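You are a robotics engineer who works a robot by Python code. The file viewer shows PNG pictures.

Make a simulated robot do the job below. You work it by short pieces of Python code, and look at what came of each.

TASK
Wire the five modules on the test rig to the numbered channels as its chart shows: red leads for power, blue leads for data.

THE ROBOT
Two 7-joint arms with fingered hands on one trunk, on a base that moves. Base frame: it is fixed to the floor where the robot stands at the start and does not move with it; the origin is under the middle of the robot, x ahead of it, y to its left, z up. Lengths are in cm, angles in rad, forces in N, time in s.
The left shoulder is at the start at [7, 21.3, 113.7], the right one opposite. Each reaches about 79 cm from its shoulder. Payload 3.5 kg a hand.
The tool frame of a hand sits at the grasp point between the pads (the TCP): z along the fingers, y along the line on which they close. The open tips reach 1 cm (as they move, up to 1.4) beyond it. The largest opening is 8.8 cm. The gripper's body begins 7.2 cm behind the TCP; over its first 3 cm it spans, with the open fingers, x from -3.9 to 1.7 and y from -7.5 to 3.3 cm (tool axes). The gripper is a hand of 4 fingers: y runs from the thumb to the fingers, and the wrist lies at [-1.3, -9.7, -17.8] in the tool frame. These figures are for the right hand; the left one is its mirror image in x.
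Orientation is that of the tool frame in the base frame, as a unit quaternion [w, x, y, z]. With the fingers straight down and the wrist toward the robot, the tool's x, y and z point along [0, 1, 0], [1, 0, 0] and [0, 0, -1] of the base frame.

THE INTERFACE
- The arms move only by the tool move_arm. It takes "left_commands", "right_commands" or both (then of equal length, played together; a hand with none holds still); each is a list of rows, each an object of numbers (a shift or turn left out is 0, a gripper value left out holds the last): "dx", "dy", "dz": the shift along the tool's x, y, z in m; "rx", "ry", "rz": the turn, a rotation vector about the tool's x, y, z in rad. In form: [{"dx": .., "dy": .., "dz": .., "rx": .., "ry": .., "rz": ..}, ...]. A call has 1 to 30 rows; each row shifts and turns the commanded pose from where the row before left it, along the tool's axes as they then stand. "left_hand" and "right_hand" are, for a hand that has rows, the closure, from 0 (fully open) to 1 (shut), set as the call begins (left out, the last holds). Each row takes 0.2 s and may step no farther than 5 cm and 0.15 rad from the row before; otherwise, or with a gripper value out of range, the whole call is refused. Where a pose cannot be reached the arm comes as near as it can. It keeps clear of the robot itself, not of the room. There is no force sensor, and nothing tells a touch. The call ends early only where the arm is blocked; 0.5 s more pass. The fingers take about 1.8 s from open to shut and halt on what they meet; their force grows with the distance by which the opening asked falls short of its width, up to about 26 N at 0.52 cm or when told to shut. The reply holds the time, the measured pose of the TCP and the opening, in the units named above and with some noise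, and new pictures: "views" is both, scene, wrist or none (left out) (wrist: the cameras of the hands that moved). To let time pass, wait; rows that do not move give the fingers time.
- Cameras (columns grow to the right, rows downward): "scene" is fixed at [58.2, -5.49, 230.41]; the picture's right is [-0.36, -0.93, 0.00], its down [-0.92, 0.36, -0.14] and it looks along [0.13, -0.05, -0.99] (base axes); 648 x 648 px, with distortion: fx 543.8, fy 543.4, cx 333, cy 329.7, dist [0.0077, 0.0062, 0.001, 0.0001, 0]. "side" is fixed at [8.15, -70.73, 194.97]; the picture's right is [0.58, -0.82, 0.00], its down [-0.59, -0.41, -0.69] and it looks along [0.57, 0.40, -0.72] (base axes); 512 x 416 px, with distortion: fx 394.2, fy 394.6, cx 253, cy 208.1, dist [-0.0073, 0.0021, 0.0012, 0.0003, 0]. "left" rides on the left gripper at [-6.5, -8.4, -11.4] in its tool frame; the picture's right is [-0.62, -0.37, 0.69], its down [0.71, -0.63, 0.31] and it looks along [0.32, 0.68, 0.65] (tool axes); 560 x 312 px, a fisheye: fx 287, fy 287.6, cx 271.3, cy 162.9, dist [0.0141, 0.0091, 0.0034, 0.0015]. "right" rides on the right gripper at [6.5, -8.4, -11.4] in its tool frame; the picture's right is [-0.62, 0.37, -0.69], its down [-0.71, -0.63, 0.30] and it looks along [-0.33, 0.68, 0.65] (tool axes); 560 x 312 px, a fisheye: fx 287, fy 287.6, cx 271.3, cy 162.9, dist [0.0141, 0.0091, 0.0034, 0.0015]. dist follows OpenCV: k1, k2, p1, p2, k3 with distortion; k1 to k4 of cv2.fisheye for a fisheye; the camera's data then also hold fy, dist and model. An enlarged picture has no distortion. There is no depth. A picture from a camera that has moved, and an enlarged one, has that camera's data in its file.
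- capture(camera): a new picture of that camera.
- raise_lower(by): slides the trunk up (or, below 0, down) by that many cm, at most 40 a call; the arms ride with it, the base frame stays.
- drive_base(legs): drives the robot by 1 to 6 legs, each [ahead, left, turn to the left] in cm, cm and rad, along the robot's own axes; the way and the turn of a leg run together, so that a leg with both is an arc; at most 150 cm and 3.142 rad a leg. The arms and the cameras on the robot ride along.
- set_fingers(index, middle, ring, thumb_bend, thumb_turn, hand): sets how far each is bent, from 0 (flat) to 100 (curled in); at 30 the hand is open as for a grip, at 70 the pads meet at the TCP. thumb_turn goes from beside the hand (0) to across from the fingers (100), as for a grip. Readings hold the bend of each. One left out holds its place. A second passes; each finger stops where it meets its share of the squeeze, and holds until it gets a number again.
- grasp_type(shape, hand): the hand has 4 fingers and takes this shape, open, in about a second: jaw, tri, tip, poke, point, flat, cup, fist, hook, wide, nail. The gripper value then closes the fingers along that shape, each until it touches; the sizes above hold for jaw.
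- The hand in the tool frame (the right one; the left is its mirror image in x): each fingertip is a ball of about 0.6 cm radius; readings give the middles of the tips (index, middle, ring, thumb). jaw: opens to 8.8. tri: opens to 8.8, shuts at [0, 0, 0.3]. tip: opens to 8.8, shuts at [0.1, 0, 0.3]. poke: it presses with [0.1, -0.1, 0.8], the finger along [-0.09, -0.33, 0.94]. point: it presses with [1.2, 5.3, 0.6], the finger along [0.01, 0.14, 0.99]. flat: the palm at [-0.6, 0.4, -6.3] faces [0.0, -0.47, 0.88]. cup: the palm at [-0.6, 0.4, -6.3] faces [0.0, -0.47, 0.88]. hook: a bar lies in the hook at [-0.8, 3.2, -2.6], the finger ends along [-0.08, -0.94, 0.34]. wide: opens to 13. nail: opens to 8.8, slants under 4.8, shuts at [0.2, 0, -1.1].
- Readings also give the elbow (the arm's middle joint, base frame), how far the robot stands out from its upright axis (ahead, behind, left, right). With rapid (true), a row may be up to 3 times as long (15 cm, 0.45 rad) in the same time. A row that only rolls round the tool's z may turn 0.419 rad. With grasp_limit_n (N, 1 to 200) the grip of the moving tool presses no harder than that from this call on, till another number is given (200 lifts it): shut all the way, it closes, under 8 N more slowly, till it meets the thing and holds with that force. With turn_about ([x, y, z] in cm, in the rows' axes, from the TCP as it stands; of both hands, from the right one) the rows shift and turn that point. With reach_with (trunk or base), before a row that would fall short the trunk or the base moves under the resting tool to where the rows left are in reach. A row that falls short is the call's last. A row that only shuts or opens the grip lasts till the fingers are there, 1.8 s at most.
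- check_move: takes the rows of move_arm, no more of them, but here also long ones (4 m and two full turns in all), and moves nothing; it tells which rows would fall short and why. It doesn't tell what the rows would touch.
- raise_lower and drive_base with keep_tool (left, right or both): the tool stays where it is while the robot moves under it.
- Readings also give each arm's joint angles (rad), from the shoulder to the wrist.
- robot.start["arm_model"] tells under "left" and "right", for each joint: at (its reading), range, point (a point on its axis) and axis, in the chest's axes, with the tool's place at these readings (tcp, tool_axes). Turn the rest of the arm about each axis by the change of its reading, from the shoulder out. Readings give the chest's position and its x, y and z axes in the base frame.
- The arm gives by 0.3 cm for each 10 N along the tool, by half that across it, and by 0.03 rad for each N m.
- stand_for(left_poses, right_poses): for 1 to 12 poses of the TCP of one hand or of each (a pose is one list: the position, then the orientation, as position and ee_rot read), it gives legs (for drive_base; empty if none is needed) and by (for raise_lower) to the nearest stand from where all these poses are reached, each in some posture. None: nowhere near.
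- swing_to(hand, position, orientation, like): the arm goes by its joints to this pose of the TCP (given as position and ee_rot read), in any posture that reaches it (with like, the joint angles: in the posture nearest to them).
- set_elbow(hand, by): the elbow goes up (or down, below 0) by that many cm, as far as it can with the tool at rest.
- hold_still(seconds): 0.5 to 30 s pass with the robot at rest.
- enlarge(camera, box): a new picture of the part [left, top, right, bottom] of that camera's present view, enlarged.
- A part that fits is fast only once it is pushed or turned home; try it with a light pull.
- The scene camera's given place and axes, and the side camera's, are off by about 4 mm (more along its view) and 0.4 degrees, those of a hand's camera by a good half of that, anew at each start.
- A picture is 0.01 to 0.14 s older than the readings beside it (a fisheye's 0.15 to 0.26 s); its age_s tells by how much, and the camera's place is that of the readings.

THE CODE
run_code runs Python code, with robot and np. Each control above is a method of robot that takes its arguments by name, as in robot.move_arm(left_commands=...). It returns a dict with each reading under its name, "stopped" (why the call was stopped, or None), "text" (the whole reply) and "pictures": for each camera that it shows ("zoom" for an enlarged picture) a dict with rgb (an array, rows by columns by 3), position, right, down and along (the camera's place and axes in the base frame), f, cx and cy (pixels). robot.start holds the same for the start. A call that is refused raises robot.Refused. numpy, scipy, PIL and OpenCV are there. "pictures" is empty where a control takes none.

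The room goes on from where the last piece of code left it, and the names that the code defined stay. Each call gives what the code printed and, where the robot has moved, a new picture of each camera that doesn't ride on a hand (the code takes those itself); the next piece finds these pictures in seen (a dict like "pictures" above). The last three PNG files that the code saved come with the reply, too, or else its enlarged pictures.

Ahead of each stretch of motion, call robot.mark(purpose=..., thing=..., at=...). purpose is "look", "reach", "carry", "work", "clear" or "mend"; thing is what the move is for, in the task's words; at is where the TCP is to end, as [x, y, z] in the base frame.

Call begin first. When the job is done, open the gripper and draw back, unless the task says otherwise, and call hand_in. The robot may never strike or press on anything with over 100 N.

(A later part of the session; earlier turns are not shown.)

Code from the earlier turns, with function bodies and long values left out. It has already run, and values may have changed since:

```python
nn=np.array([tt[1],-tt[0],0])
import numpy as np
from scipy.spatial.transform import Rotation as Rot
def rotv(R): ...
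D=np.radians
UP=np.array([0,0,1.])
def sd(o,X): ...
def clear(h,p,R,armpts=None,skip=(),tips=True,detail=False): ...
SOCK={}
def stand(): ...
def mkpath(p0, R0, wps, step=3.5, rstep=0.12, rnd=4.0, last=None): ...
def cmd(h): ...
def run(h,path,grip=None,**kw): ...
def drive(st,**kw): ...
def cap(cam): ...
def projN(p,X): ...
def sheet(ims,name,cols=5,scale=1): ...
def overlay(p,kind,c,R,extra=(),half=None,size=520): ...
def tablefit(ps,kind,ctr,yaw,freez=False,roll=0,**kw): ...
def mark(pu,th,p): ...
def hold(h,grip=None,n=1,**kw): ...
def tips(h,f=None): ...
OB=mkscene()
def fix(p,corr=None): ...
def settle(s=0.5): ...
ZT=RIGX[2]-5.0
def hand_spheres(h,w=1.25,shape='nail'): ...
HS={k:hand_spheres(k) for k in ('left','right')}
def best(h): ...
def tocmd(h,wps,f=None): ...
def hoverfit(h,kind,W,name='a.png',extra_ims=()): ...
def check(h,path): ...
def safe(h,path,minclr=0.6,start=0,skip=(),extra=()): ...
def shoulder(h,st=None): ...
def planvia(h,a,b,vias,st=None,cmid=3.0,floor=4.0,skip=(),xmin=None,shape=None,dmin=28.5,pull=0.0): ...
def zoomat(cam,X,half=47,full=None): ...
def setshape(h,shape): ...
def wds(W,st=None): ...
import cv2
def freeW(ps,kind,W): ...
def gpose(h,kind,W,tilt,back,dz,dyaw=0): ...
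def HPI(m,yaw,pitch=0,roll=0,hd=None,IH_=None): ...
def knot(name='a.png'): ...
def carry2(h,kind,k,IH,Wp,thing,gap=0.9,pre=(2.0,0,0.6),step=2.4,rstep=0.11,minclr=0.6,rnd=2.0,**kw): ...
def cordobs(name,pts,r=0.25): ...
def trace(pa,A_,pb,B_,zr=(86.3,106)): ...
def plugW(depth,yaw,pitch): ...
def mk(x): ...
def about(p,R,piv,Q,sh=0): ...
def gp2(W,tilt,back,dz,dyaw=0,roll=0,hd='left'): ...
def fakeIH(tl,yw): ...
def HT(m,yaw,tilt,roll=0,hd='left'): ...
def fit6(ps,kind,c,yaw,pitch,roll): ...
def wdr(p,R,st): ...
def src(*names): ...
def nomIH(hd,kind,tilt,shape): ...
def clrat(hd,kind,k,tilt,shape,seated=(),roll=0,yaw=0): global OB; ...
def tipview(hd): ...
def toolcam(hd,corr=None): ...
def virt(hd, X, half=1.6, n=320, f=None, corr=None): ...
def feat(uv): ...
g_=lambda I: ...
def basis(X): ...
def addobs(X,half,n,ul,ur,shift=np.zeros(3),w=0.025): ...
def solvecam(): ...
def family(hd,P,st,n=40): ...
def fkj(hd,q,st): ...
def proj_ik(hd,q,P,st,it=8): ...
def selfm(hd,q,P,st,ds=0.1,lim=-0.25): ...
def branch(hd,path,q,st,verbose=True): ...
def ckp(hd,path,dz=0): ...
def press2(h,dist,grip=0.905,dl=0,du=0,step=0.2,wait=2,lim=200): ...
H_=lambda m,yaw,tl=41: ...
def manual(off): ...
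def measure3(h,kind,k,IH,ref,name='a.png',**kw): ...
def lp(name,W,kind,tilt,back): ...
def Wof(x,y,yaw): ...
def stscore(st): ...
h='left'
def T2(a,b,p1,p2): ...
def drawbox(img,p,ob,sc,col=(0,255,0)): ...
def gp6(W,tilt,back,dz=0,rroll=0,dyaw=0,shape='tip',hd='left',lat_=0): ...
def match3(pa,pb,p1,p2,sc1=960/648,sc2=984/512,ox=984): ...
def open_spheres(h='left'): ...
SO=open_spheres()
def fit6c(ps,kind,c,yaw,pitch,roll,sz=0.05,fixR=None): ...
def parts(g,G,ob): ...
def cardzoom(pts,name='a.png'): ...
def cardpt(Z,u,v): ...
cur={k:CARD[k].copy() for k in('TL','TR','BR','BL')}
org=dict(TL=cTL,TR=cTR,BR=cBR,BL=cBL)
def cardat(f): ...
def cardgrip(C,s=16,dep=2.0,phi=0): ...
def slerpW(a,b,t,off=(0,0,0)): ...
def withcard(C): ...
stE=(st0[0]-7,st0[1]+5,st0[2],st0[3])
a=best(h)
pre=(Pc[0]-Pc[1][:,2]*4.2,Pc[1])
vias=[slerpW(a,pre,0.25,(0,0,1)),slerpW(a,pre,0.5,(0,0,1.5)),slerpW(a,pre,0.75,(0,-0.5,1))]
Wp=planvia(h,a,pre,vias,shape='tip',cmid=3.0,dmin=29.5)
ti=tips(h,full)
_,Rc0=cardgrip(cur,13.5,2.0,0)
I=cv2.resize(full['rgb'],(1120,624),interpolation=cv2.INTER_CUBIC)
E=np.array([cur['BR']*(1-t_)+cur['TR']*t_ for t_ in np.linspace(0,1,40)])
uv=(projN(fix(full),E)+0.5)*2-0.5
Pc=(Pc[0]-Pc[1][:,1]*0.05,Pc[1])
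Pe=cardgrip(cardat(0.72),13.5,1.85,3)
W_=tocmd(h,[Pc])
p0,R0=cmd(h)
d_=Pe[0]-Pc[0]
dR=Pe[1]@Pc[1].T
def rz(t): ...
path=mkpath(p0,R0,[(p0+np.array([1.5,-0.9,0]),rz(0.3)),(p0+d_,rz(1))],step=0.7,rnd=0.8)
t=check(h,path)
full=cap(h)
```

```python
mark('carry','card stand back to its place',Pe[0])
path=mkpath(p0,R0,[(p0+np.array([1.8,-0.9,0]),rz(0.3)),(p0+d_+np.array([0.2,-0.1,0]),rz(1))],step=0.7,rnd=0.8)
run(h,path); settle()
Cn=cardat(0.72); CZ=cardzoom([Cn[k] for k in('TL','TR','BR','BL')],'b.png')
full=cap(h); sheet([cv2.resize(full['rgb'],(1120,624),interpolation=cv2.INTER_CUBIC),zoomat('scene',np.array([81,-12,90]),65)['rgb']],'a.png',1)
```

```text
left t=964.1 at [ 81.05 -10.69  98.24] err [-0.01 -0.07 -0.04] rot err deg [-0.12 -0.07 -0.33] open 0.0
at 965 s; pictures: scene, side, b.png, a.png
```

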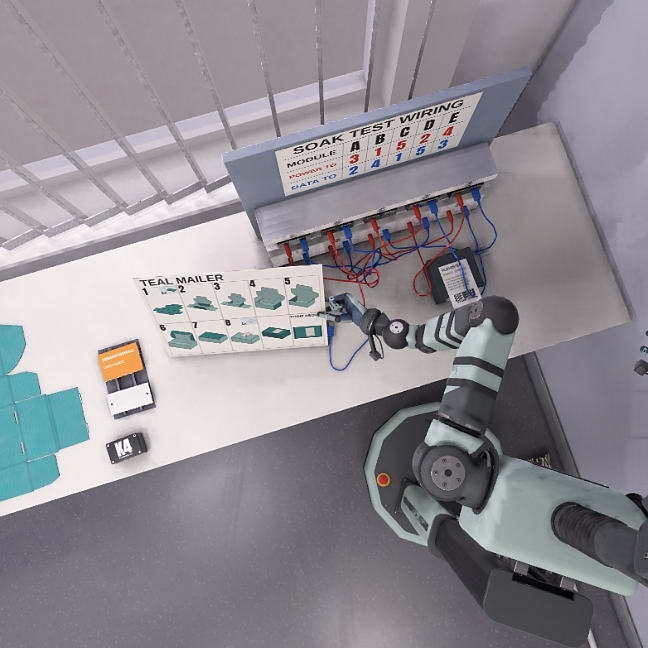

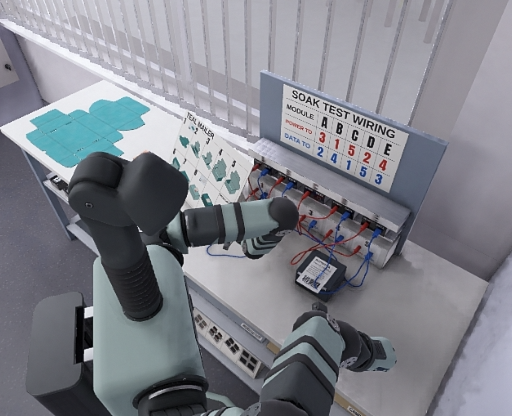

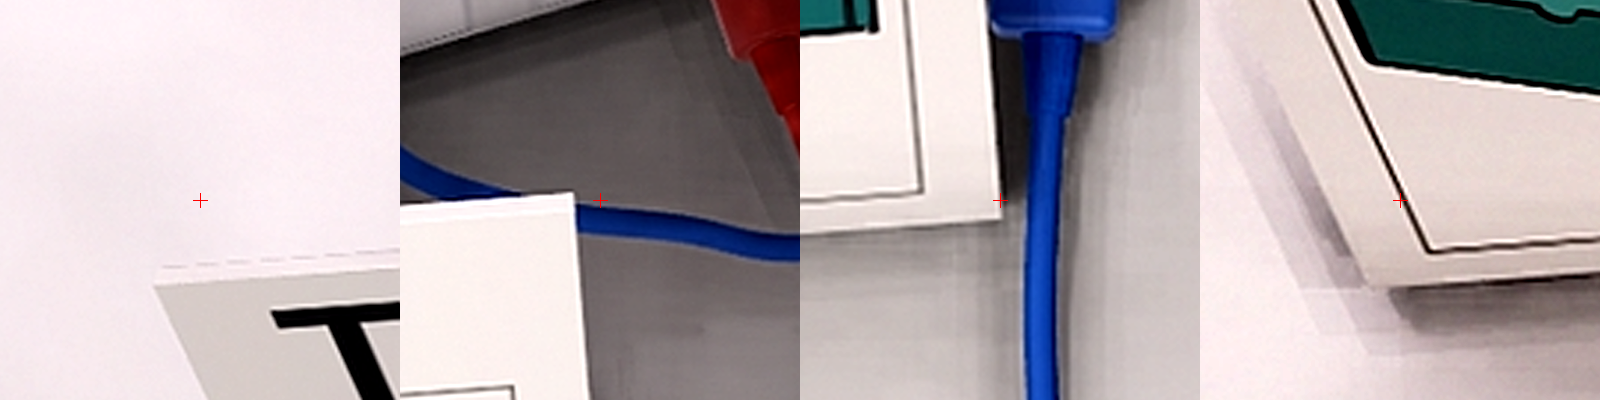

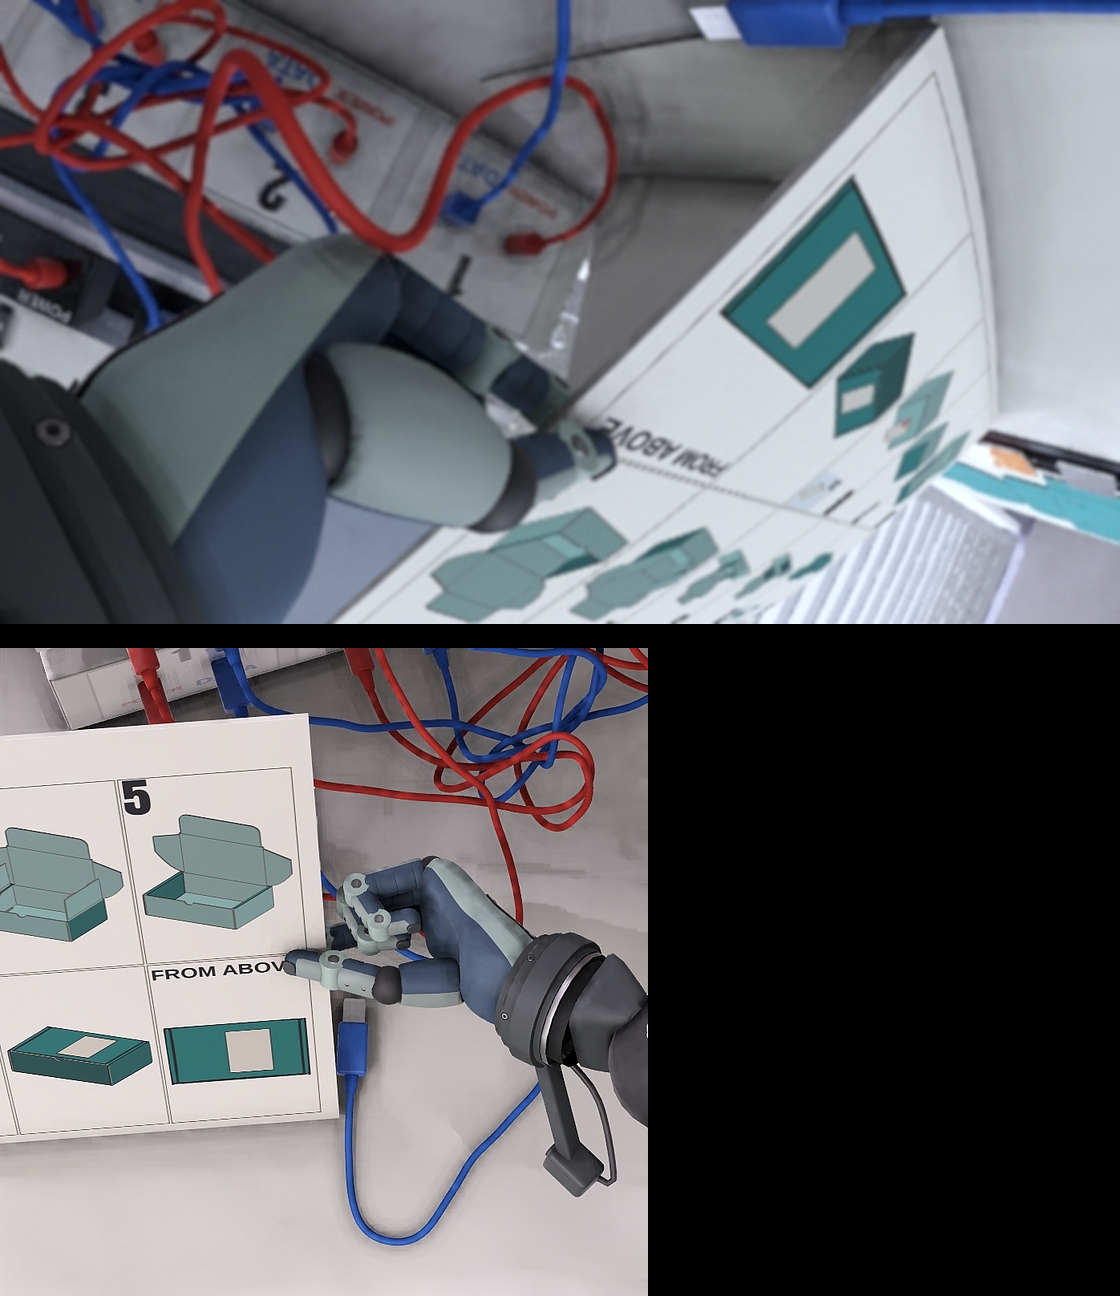

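```python
now=dict(TL=cardpt(CZ[0],160,268),TR=cardpt(CZ[1],173,194),BR=cardpt(CZ[2],201,218),BL=cardpt(CZ[3],168,290))
# the same features before the slide gave these small offsets against my corner list
now['TL']=now['TL']+np.array([-0.3,-0.05,0]); now['BR']=now['BR']+np.array([0.1,-0.15,0]); now['BL']=now['BL']+np.array([-0.2,-0.2,0])
for k in now: print(k,np.round(now[k],2),'off',np.round(now[k]-org[k],2)[:2],round(float(np.linalg.norm((now[k]-org[k])[:2])),2))
print('centre off',np.round(sum(now[k]-org[k] for k in now)/4,2))
withcard(now)
z1=zoomat('scene',np.array([77.2,-12,ZT+0.6]),54); Wl=tablefit([z1],'blue',np.array([77.2,-11.8]),D(-21))
S=hand_spheres('left',1.7,'tip'); la=now['BL']-now['BR']; la[2]=0; la/=np.linalg.norm(la); print(la)
for tilt in(36,44):
    for sh_ in(2,2.5,3,3.5,4):
        g,G=gp6(Wl,tilt,2.1,0.03); print(tilt,sh_,parts(g-la*sh_,G,OB['card']))
print('support to plugs',[(k,round(float(sd(OB['support'],np.array([SOCK[k]-nn*3.9]))[0]),1),round(float(sd(OB['support'],np.array([SOCK[k]-nn*3.9+la*3]))[0]),1)) for k in('1p','1d','Ap','Ad')])
sheet([overlay(z1,'blue',*Wl,size=900,half=6)],'a.png',1)
```

```text
TL [100.65  25.6  112.44] off [-0.79  1.58] 1.77
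TR [ 88.4  -14.42 112.75] off [-1.44  1.86] 2.35
BR [ 74.04 -10.06  86.37] off [-1.58  2.16] 2.67
BL [86.21 30.08 86.44] off [-0.71  2.14] 2.26
centre off [-1.13  1.94  0.  ]
card moved [-1.13  1.94  0.  ] turned -1.001540478756247
fit n [79] med|r| 0.005 inl 0.97
blue centre [ 77.09 -11.9   86.72] yaw -24.0 pitch 0.0
[0.29 0.96 0.  ]
36 2 {'idx': -0.9, 'mid': -0.0, 'ring': 1.2, 'rest': 2.5}
36 2.5 {'idx': -0.9, 'mid': 0.2, 'ring': 1.3, 'rest': 2.6}
36 3 {'idx': -0.5, 'mid': 0.6, 'ring': 1.6, 'rest': 2.8}
36 3.5 {'idx': 0.0, 'mid': 1.0, 'ring': 1.9, 'rest': 3.1}
36 4 {'idx': 0.5, 'mid': 1.5, 'ring': 2.2, 'rest': 3.3}
44 2 {'idx': -0.7, 'mid': -0.0, 'ring': 1.1, 'rest': 2.8}
44 2.5 {'idx': -0.7, 'mid': 0.2, 'ring': 1.2, 'rest': 2.9}
44 3 {'idx': -0.5, 'mid': 0.6, 'ring': 1.4, 'rest': 3.1}
44 3.5 {'idx': -0.0, 'mid': 1.0, 'ring': 1.7, 'rest': 3.3}
44 4 {'idx': 0.5, 'mid': 1.5, 'ring': 2.1, 'rest': 3.6}
support to plugs [('1p', 2.7, 2.6), ('1d', 5.8, 3.9), ('Ap', 5.7, 5.7), ('Ad', 8.1, 6.8)]
at 965 s; pictures: a.png
```

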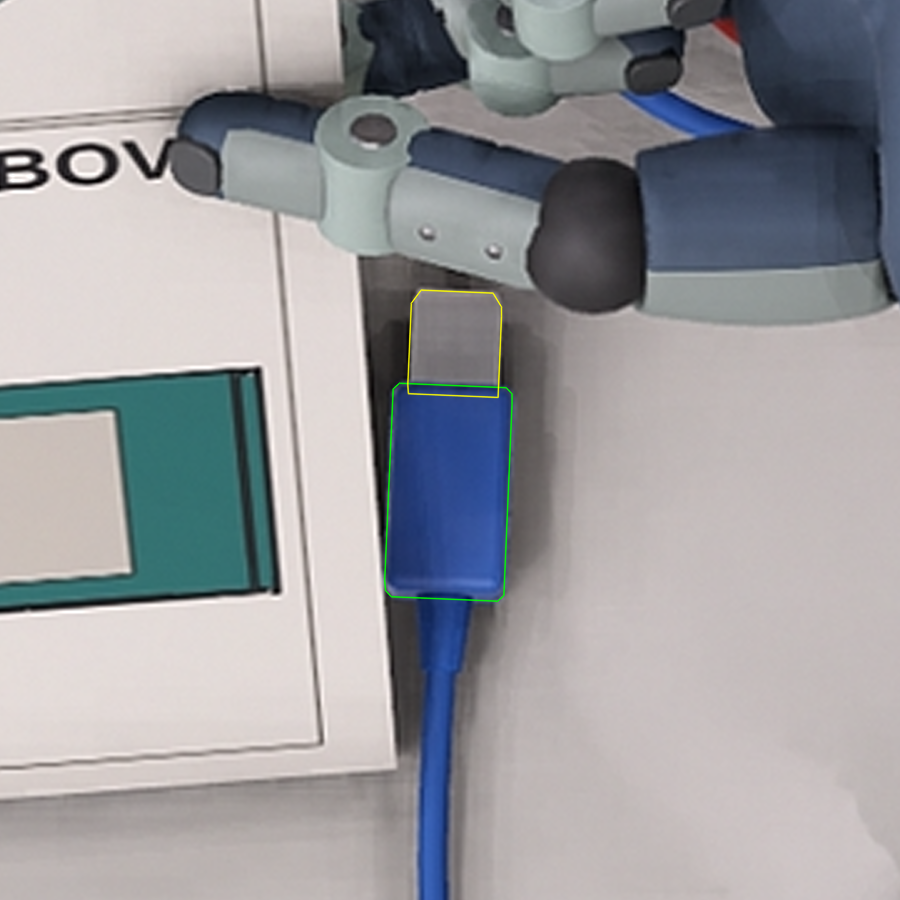

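```python
nb=np.array([la[1],-la[0],0])
for a_ in(2.5,3,3.5):
    print(a_,[(b_,min(parts(gp6(Wl,40,2.1,0.03)[0]-la*a_-nb*b_,gp6(Wl,40,2.1,0.03)[1],OB['card']).values())) for b_ in(0,1,1.5,2,2.5,3)])
HS['left']=hand_spheres('left',0.6,'tip'); p0,R0=cmd(h); print({k:v for k,v in clear(h,p0-la*3.2-nb*1.5,R0,detail=True,skip=('card','support')).items() if v<3})
print(check(h,[(p0-la*3.2-nb*1.5,R0),(p0+nb*0.6,R0)]))
k2=zoomat('side',np.array([80,-16,ZT+4]),43); full=cap(h)
sheet([cv2.resize(full['rgb'],(1120,624),interpolation=cv2.INTER_CUBIC),cv2.resize(k2['rgb'],(768,624),interpolation=cv2.INTER_CUBIC)],'a.png',1)
```

```text
2.5 [(0, -0.8), (1, -0.4), (1.5, -0.3), (2, -0.1), (2.5, 0.1), (3, 0.5)]
3 [(0, -0.5), (1, -0.1), (1.5, 0.1), (2, 0.3), (2.5, 0.5), (3, 0.8)]
3.5 [(0, 0.0), (1, 0.3), (1.5, 0.5), (2, 0.8), (2.5, 1.0), (3, 1.2)]
{'cordR4_5': 2.7, 'cordR4_6': 2.7}
every row is in reach
at 965 s; pictures: scene, side, a.png
```

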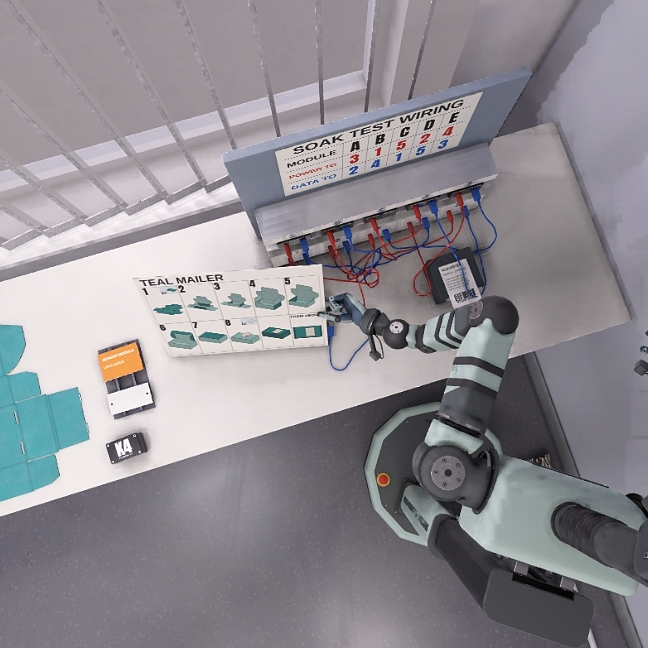

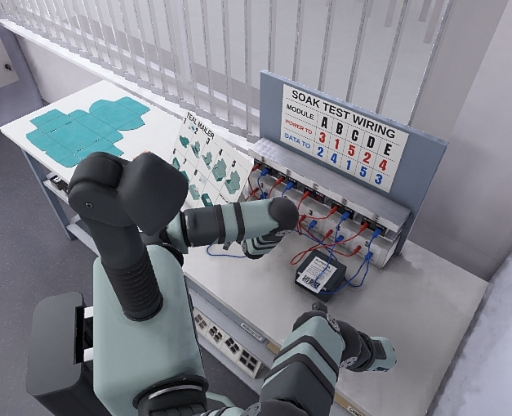

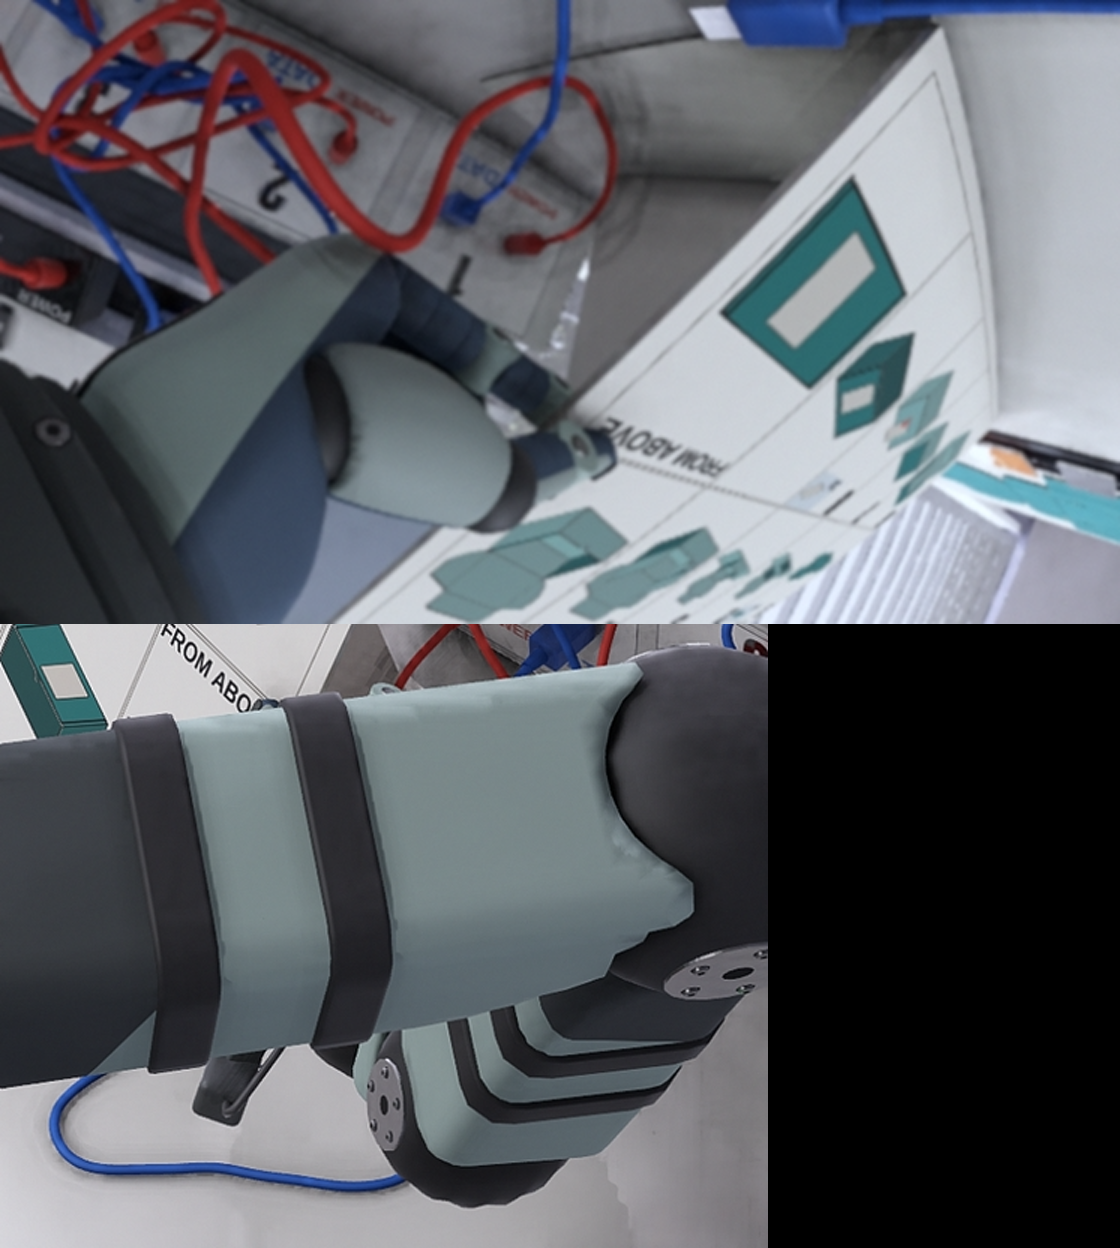

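```python
q1=p0-la*3.6-nb*1.6; q2=p0-la*1.8-nb*1.3; q3=p0+nb*0.6
path=mkpath(p0,R0,[(q1,R0)],step=0.7)+[(q1,R0)]+mkpath(q1,R0,[(q2,R0),(q3,R0)],step=0.7,rnd=1.0); t=check(h,path); print(t,len(path))
if 'every row' in t:
    mark('mend','loose blue plug dragged against the card stand',q3); run(h,path); settle()
    CZ=cardzoom([now[k] for k in('TL','TR','BR','BL')],'b.png')
    full=cap(h); sheet([cv2.resize(full['rgb'],(1120,624),interpolation=cv2.INTER_CUBIC),zoomat('scene',np.array([81,-14,90]),65)['rgb']],'a.png',1)
```

```text
every row is in reach 17
left t=969.1 at [ 81.54 -10.82  98.24] err [-0.09 -0.02 -0.04] rot err deg [-0.12 -0.07 -0.33] open 0.0
at 970 s; pictures: scene, side, b.png, a.png
```

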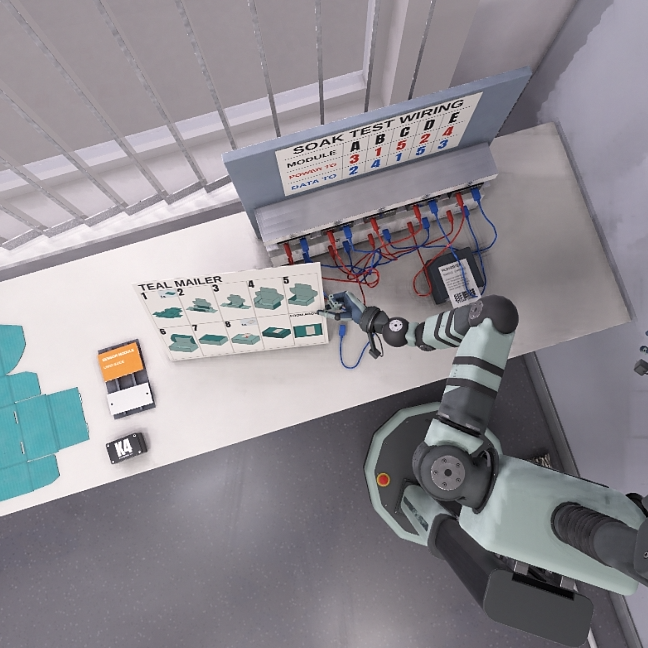

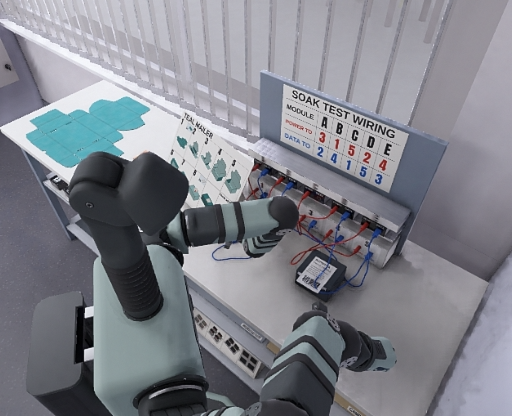

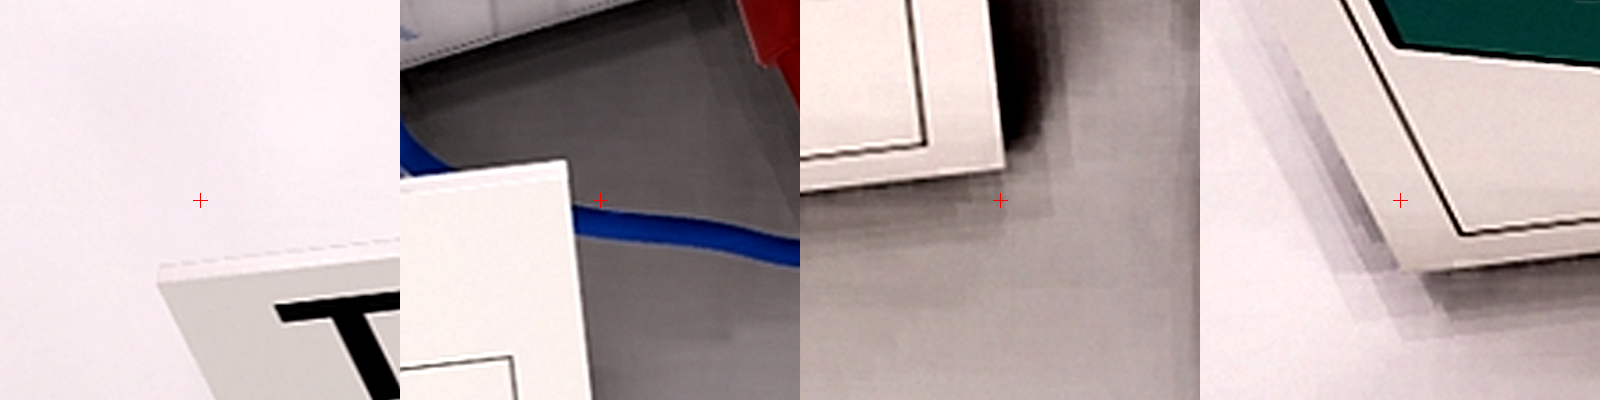

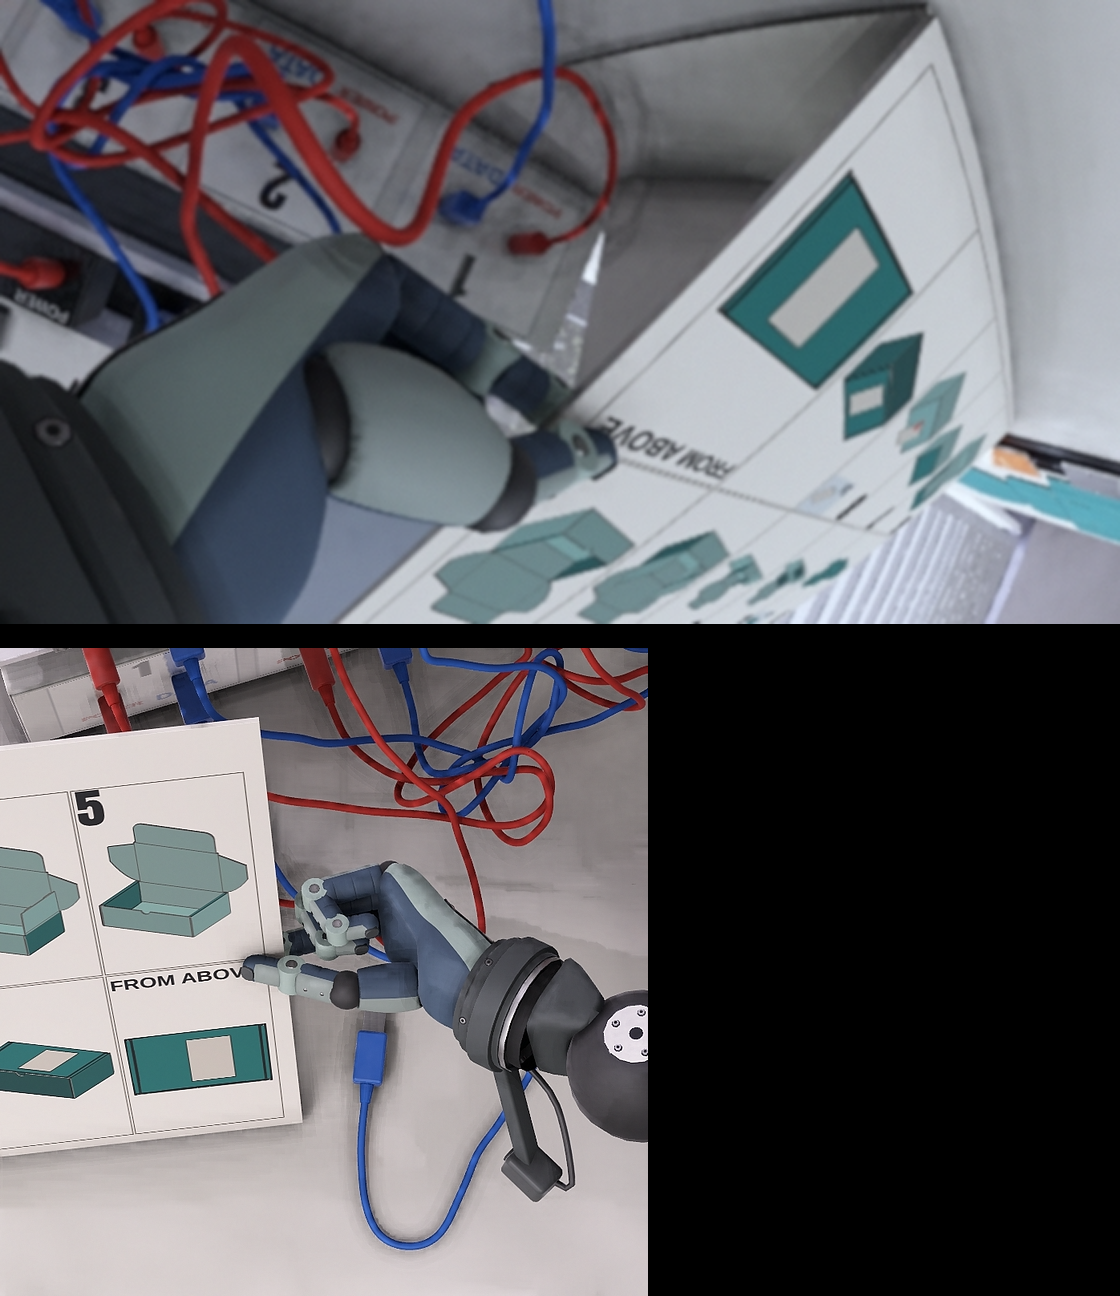

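```python
now=dict(TL=cardpt(CZ[0],160,266),TR=cardpt(CZ[1],165,160),BR=cardpt(CZ[2],204,168),BL=cardpt(CZ[3],208,272))
now['TL']=now['TL']+np.array([-0.3,-0.05,0]); now['BR']=now['BR']+np.array([0.1,-0.15,0]); now['BL']=now['BL']+np.array([-0.2,-0.2,0])
for k in now: print(k,np.round(now[k],2),'off',np.round(now[k]-org[k],2)[:2],round(float(np.linalg.norm((now[k]-org[k])[:2])),2))
withcard(now)
z1=zoomat('scene',np.array([76.5,-15,ZT+0.6]),54); Wl=tablefit([z1],'blue',np.array([76.3,-15]),D(-24))
for tilt in(32,36,40,44): print(tilt,[(rl,parts(*gp6(Wl,tilt,2.1,0.03,rroll=rl),OB['card'])) for rl in(0,5)])
sheet([overlay(z1,'blue',*Wl,size=900,half=7)],'a.png',1)
```

```text
TL [ 99.74  26.28 112.44] off [-1.7   2.27] 2.84
TR [ 89.04 -14.2  112.75] off [-0.8   2.08] 2.23
BR [ 74.49 -10.4   86.37] off [-1.12  1.82] 2.13
BL [85.12 30.09 86.44] off [-1.8   2.15] 2.8
card moved [-1.35  2.08  0.  ] turned 1.1919302811698125
fit n [78] med|r| 0.007 inl 0.96
blue centre [ 76.25 -14.85  86.72] yaw -27.8 pitch -0.0
32 [(0, {'idx': -0.6, 'mid': 0.5, 'ring': 1.7, 'rest': 2.8}), (5, {'idx': -0.4, 'mid': 0.7, 'ring': 1.8, 'rest': 3.1})]
36 [(0, {'idx': -0.6, 'mid': 0.5, 'ring': 1.6, 'rest': 3.0}), (5, {'idx': -0.3, 'mid': 0.7, 'ring': 1.8, 'rest': 3.3})]
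40 [(0, {'idx': -0.6, 'mid': 0.5, 'ring': 1.5, 'rest': 3.1}), (5, {'idx': -0.3, 'mid': 0.7, 'ring': 1.7, 'rest': 3.4})]
44 [(0, {'idx': -0.5, 'mid': 0.5, 'ring': 1.4, 'rest': 3.3}), (5, {'idx': -0.3, 'mid': 0.7, 'ring': 1.6, 'rest': 3.5})]
at 970 s; pictures: a.png
```

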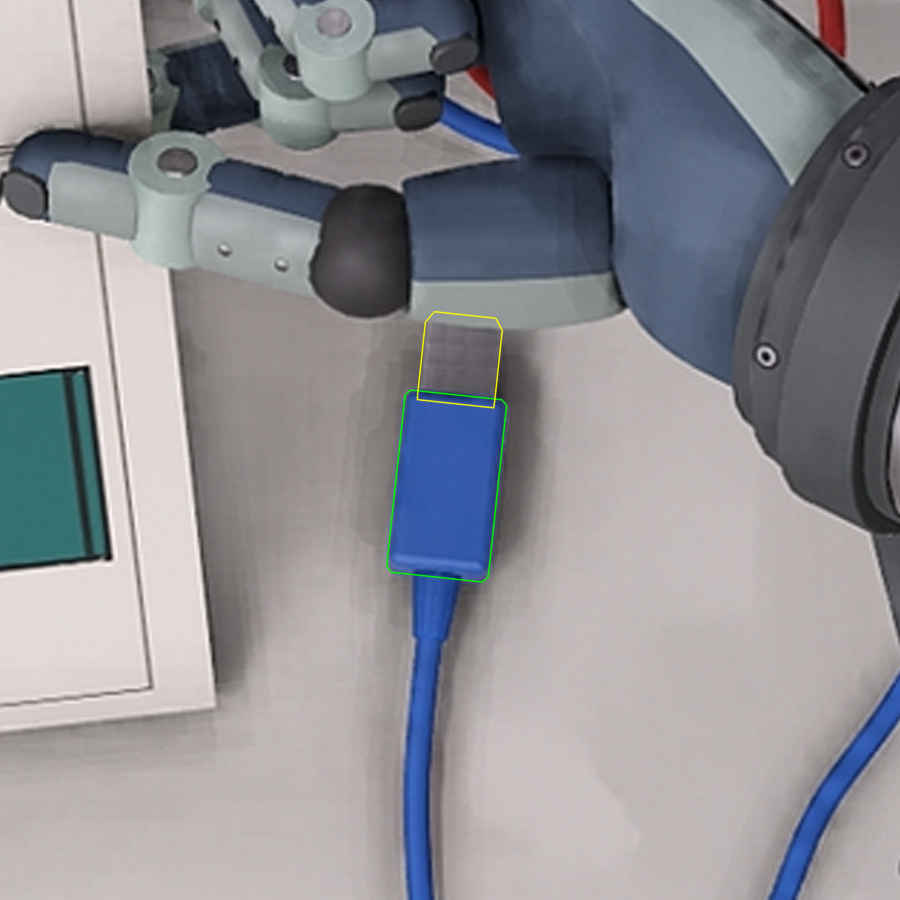

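```python
p0,R0=cmd(h); q=p0+la*0.85+nb*0.45
mark('carry','card stand back to its place',q); run(h,mkpath(p0,R0,[(q,R0)],step=0.35)); settle()
mark('clear','card stand',q-R0[:,2]*3.2); hold(h,0.72,grasp_limit_n=5)
run(h,mkpath(q,R0,[(q-R0[:,2]*3.2+UP*0.3,R0)],step=1.1)); settle()
CZ=cardzoom([now[k] for k in('TL','TR','BR','BL')],'b.png')
sheet([zoomat('scene',np.array([81,-14,90]),65)['rgb'],cv2.resize(cap(h)['rgb'],(1120,624),interpolation=cv2.INTER_CUBIC)],'a.png',1)
```

```text
left t=970.9 at [ 82.28 -10.18  98.21] err [-0.03 -0.07 -0.07] rot err deg [-0.12 -0.07 -0.33] open 0.0
open 2.68 tips [0.06, 1.86, 0.18] [0.02, -1.8, 0.25] None
left t=974.5 at [ 81.27 -13.1   98.8 ] err [-0.12  0.08  0.07] rot err deg [-0.12 -0.07 -0.33] open 2.71
at 975 s; pictures: scene, side, b.png, a.png
```

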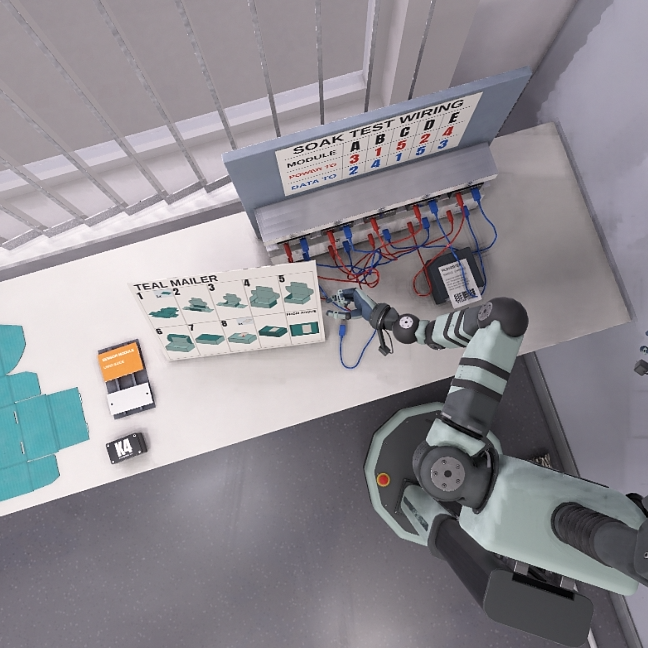

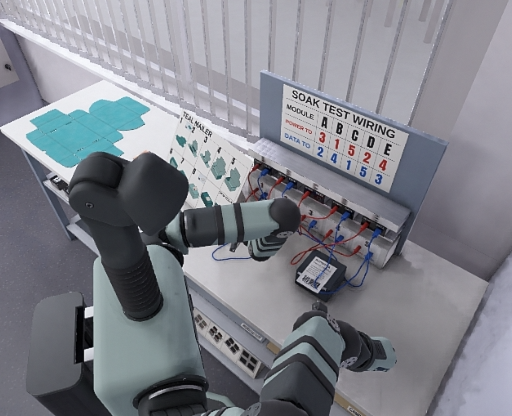

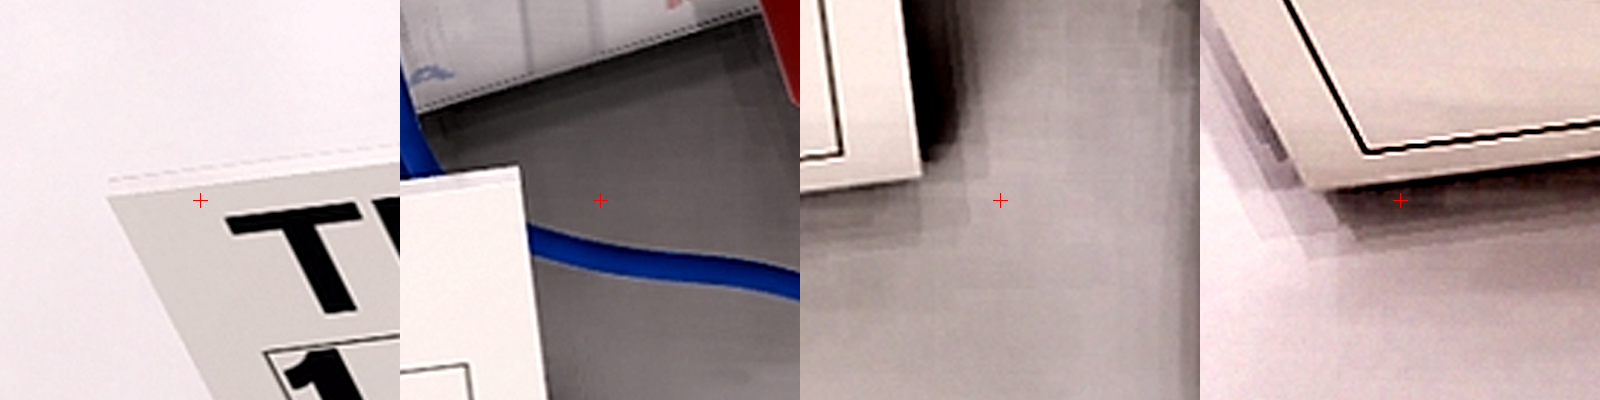

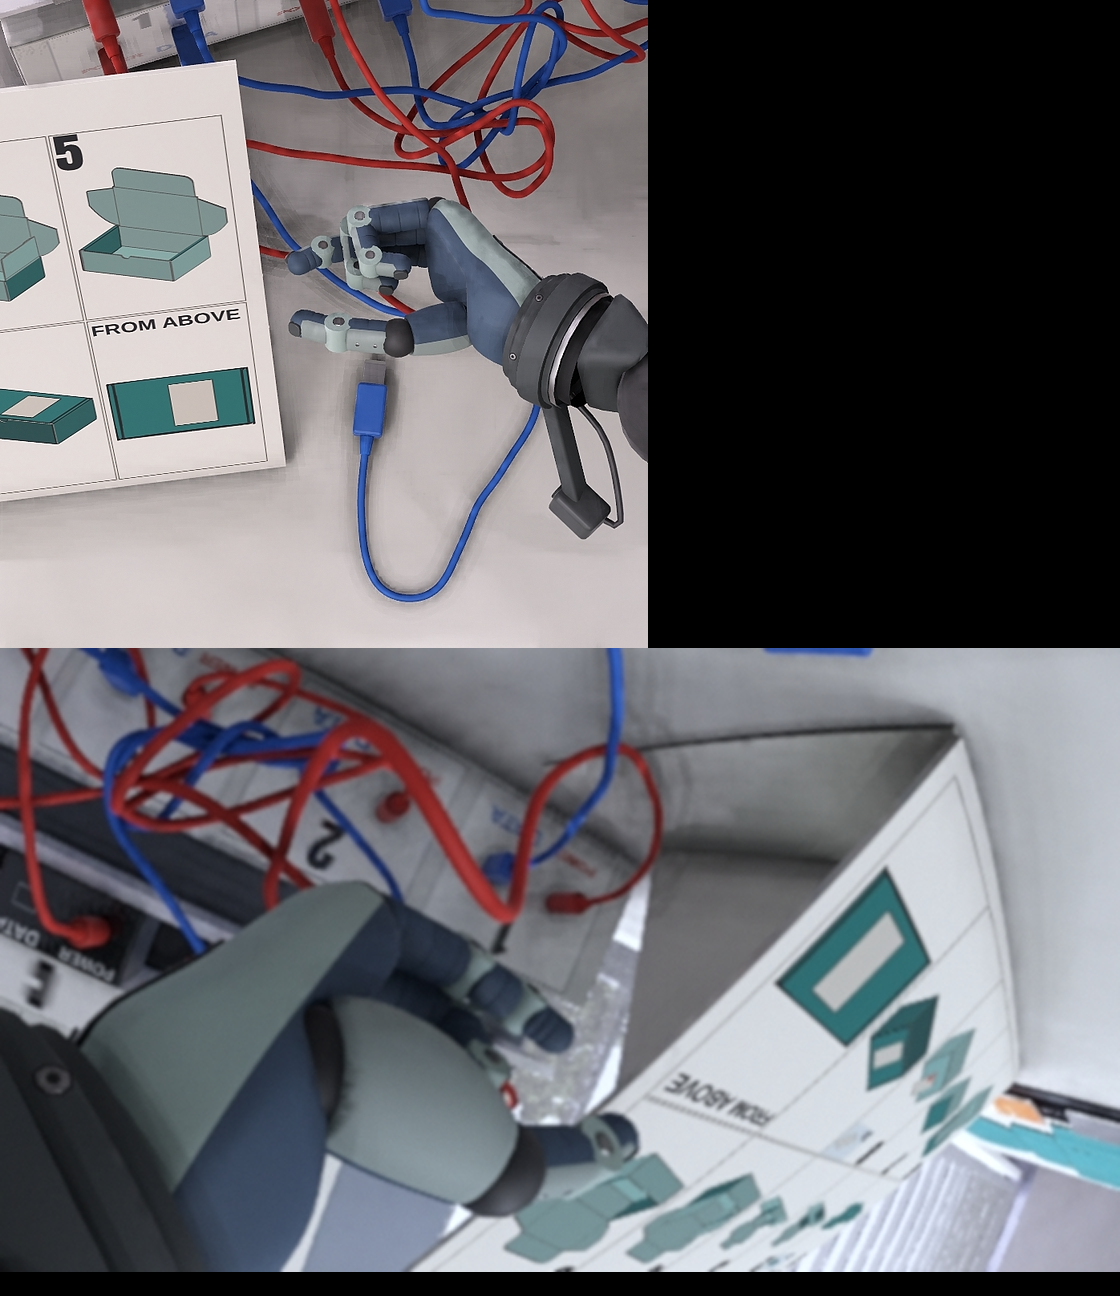

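```python
now=dict(TL=cardpt(CZ[0],110,180),TR=cardpt(CZ[1],118,166),BR=cardpt(CZ[2],120,177),BL=cardpt(CZ[3],108,189))
now['TL']=now['TL']+np.array([-0.3,-0.05,0]); now['BR']=now['BR']+np.array([0.1,-0.15,0]); now['BL']=now['BL']+np.array([-0.2,-0.2,0])
for k in now: print(k,np.round(now[k],2),'off',np.round(now[k]-org[k],2)[:2],round(float(np.linalg.norm((now[k]-org[k])[:2])),2))
withcard(now)
z1=zoomat('scene',np.array([76.5,-15,ZT+0.6]),54); Wl=tablefit([z1],'blue',np.array([76.25,-14.85]),D(-28))
S=hand_spheres('left',1.65,'tip'); print(parts(*gp6(Wl,38,2.1,0.03),OB['card']))
cordobs('R4b',[[84,-12,87],[82.5,-14.5,88.5],[81,-15.7,92],[79,-17.5,92.5],[77.6,-19.5,91]],0.5)
HS['left']=hand_spheres('left',1.9,'tip')
g,G=gp6(Wl,38,2.1,0.03); off=-Wl[1][:,1]*0.5-Wl[1][:,0]*1.2; hov=(g+UP*2.4+off,G)
a=best(h); print('angle',np.degrees(np.linalg.norm(rotv(a[1].T@G))))
v0=(a[0]+np.array([-2.0,-1.0,0]),a[1])
vias=[slerpW(v0,hov,0.3,(-2,-1,1)),slerpW(v0,hov,0.6,(-2.5,-1.5,0.5)),slerpW(v0,hov,0.87,(-1,-0.8,0.3))]
Wp=planvia(h,v0,hov,vias,shape='tip',cmid=2.5,dmin=29)
path=mkpath(*cmd(h),tocmd(h,[v0]+Wp+[hov]),step=3.0,rstep=0.13,rnd=1.5); print(len(path),wds(path))
print([min(clear(h,*p_,detail=True).items(),key=lambda t:t[1],default=None) for p_ in path])
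try: safe(h,path,minclr=0.3,extra=tocmd(h,[(g,G)]))
except Exception as e: print(e)
```

```text
TL [100.09  27.2  112.44] off [-1.35  3.18] 3.46
TR [ 89.82 -13.41 112.75] off [-0.01  2.87] 2.87
BR [75.23 -9.73 86.37] off [-0.38  2.49] 2.52
BL [85.48 30.91 86.44] off [-1.44  2.97] 3.3
card moved [-0.8   2.88  0.  ] turned 1.775916052965281
fit n [78] med|r| 0.007 inl 0.95
blue centre [ 76.25 -14.85  86.72] yaw -27.9 pitch -0.0
{'idx': 0.4, 'mid': 1.5, 'ring': 2.4, 'rest': 3.8}
angle 157.2396500190904
plan: len 45 min clr-need -0.0 wrist dist 30.8..35.1
[array([ 76.67, -13.91,  94.95]), array([ 74.87, -14.16,  91.38]), array([ 74.21, -14.29,  89.57])]
24 [36.0, 35.0, 35.0, 35.0, 35.0, 34.0, 34.0, 34.0, 34.0, 33.0, 33.0, 33.0, 32.0, 32.0, 32.0, 31.0, 31.0, 31.0, 31.0, 31.0, 31.0, 31.0, 31.0, 31.0]
[('card', 2.1), ('card', 2.5), ('card', 2.6), ('card', 2.6), ('card', 2.6), ('card', 2.6), ('cordR4b_2', 2.3), ('cordR4b_2', 2.2), ('cordR4b_2', 2.0), ('cordR4b_2', 2.0), ('cordR4b_2', 2.0), ('cordR4b_2', 2.1), ('cordR4b_2', 2.3), ('card', 2.5), ('card', 2.4), ('card', 2.2), ('card', 2.1), ('card', 2.0), ('card', 1.9), ('card', 1.8), ('card', 1.8), ('card', 1.7), ('card', 1.7), ('card', 1.7)]
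left 24 rows; worst clr (2.0, 'card', 21) min margin 0.24 max err 0.00 q [ 1.49  0.21 -0.13  2.2   1.15  0.98  2.76] elbow [ 67.09 -32.51 122.33]
every row is in reach
at 975 s; pictures: scene, side, 3666_zoom.png
```

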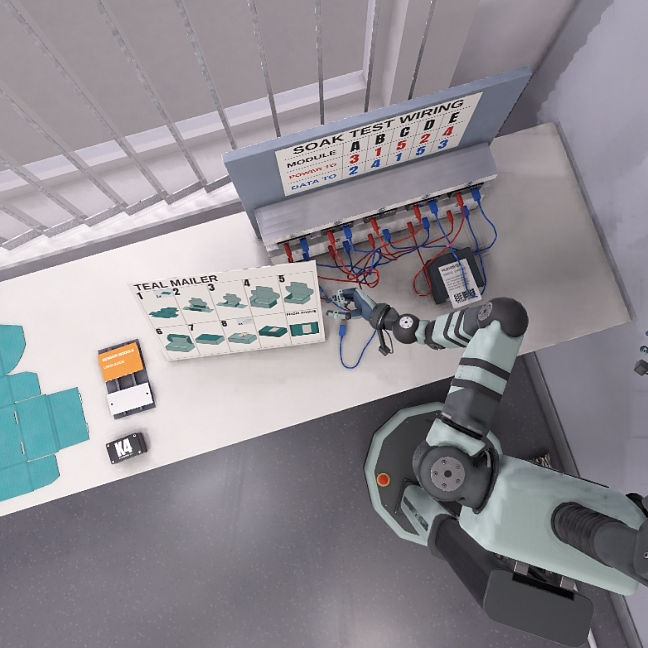

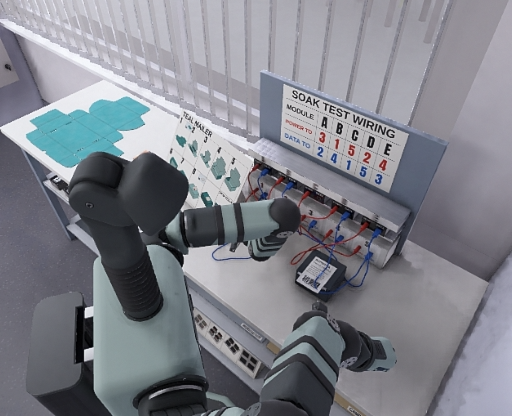

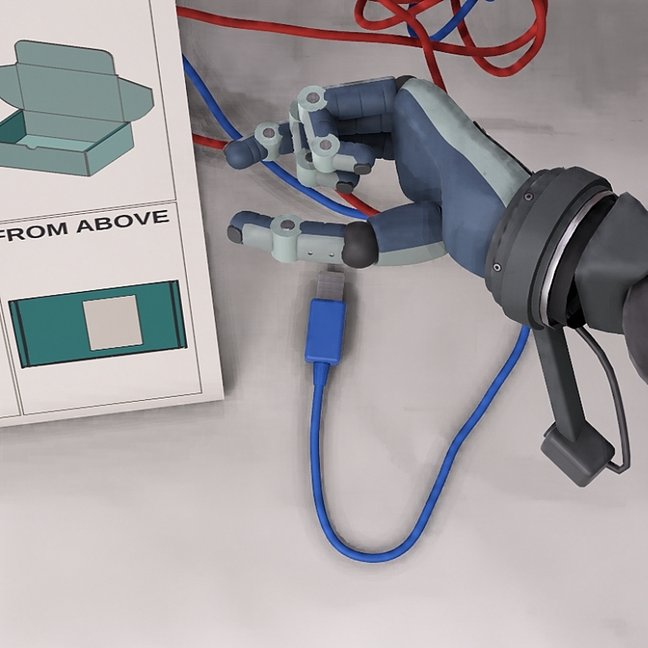

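```python
g,G=gp6(Wl,36,2.1,0.03); hov=(g+UP*2.4+off,G)
path=mkpath(*cmd(h),tocmd(h,[v0]+Wp+[hov]),step=3.0,rstep=0.13,rnd=1.5); safe(h,path,minclr=1.0,extra=tocmd(h,[(g,G)]))
mark('reach','loose blue plug of the lead from 1 DATA',g); run(h,path,grip=0.755,grasp_limit_n=16); settle(); HS['left']=hand_spheres('left',1.7,'tip')
z1=zoomat('scene',Wl[0],54)
W2,full=hoverfit(h,'blue',Wl,extra_ims=[z1['rgb']])
```

```text
left 23 rows; worst clr (1.98, 'card', 21) min margin 0.31 max err 0.00 q [ 1.55  0.27 -0.11  2.2   1.1   0.98  2.6 ] elbow [ 68.   -31.12 124.06]
every row is in reach
left t=980.0 at [ 74.11 -14.35  89.19] err [-0.03 -0.04 -0.13] rot err deg [0.17 0.14 0.07] open 2.13
fit n [74] med|r| 0.002 inl 1.00
camera shift [ 0.16 -0.12 -0.01] prior [ 0.02 -0.02 -0.01] dyaw 0.1 tips in plug frame [array([-3.2 ,  0.99,  2.29]), array([-3.21, -2.27,  2.32])]
at 981 s; pictures: scene, side, a.png
```

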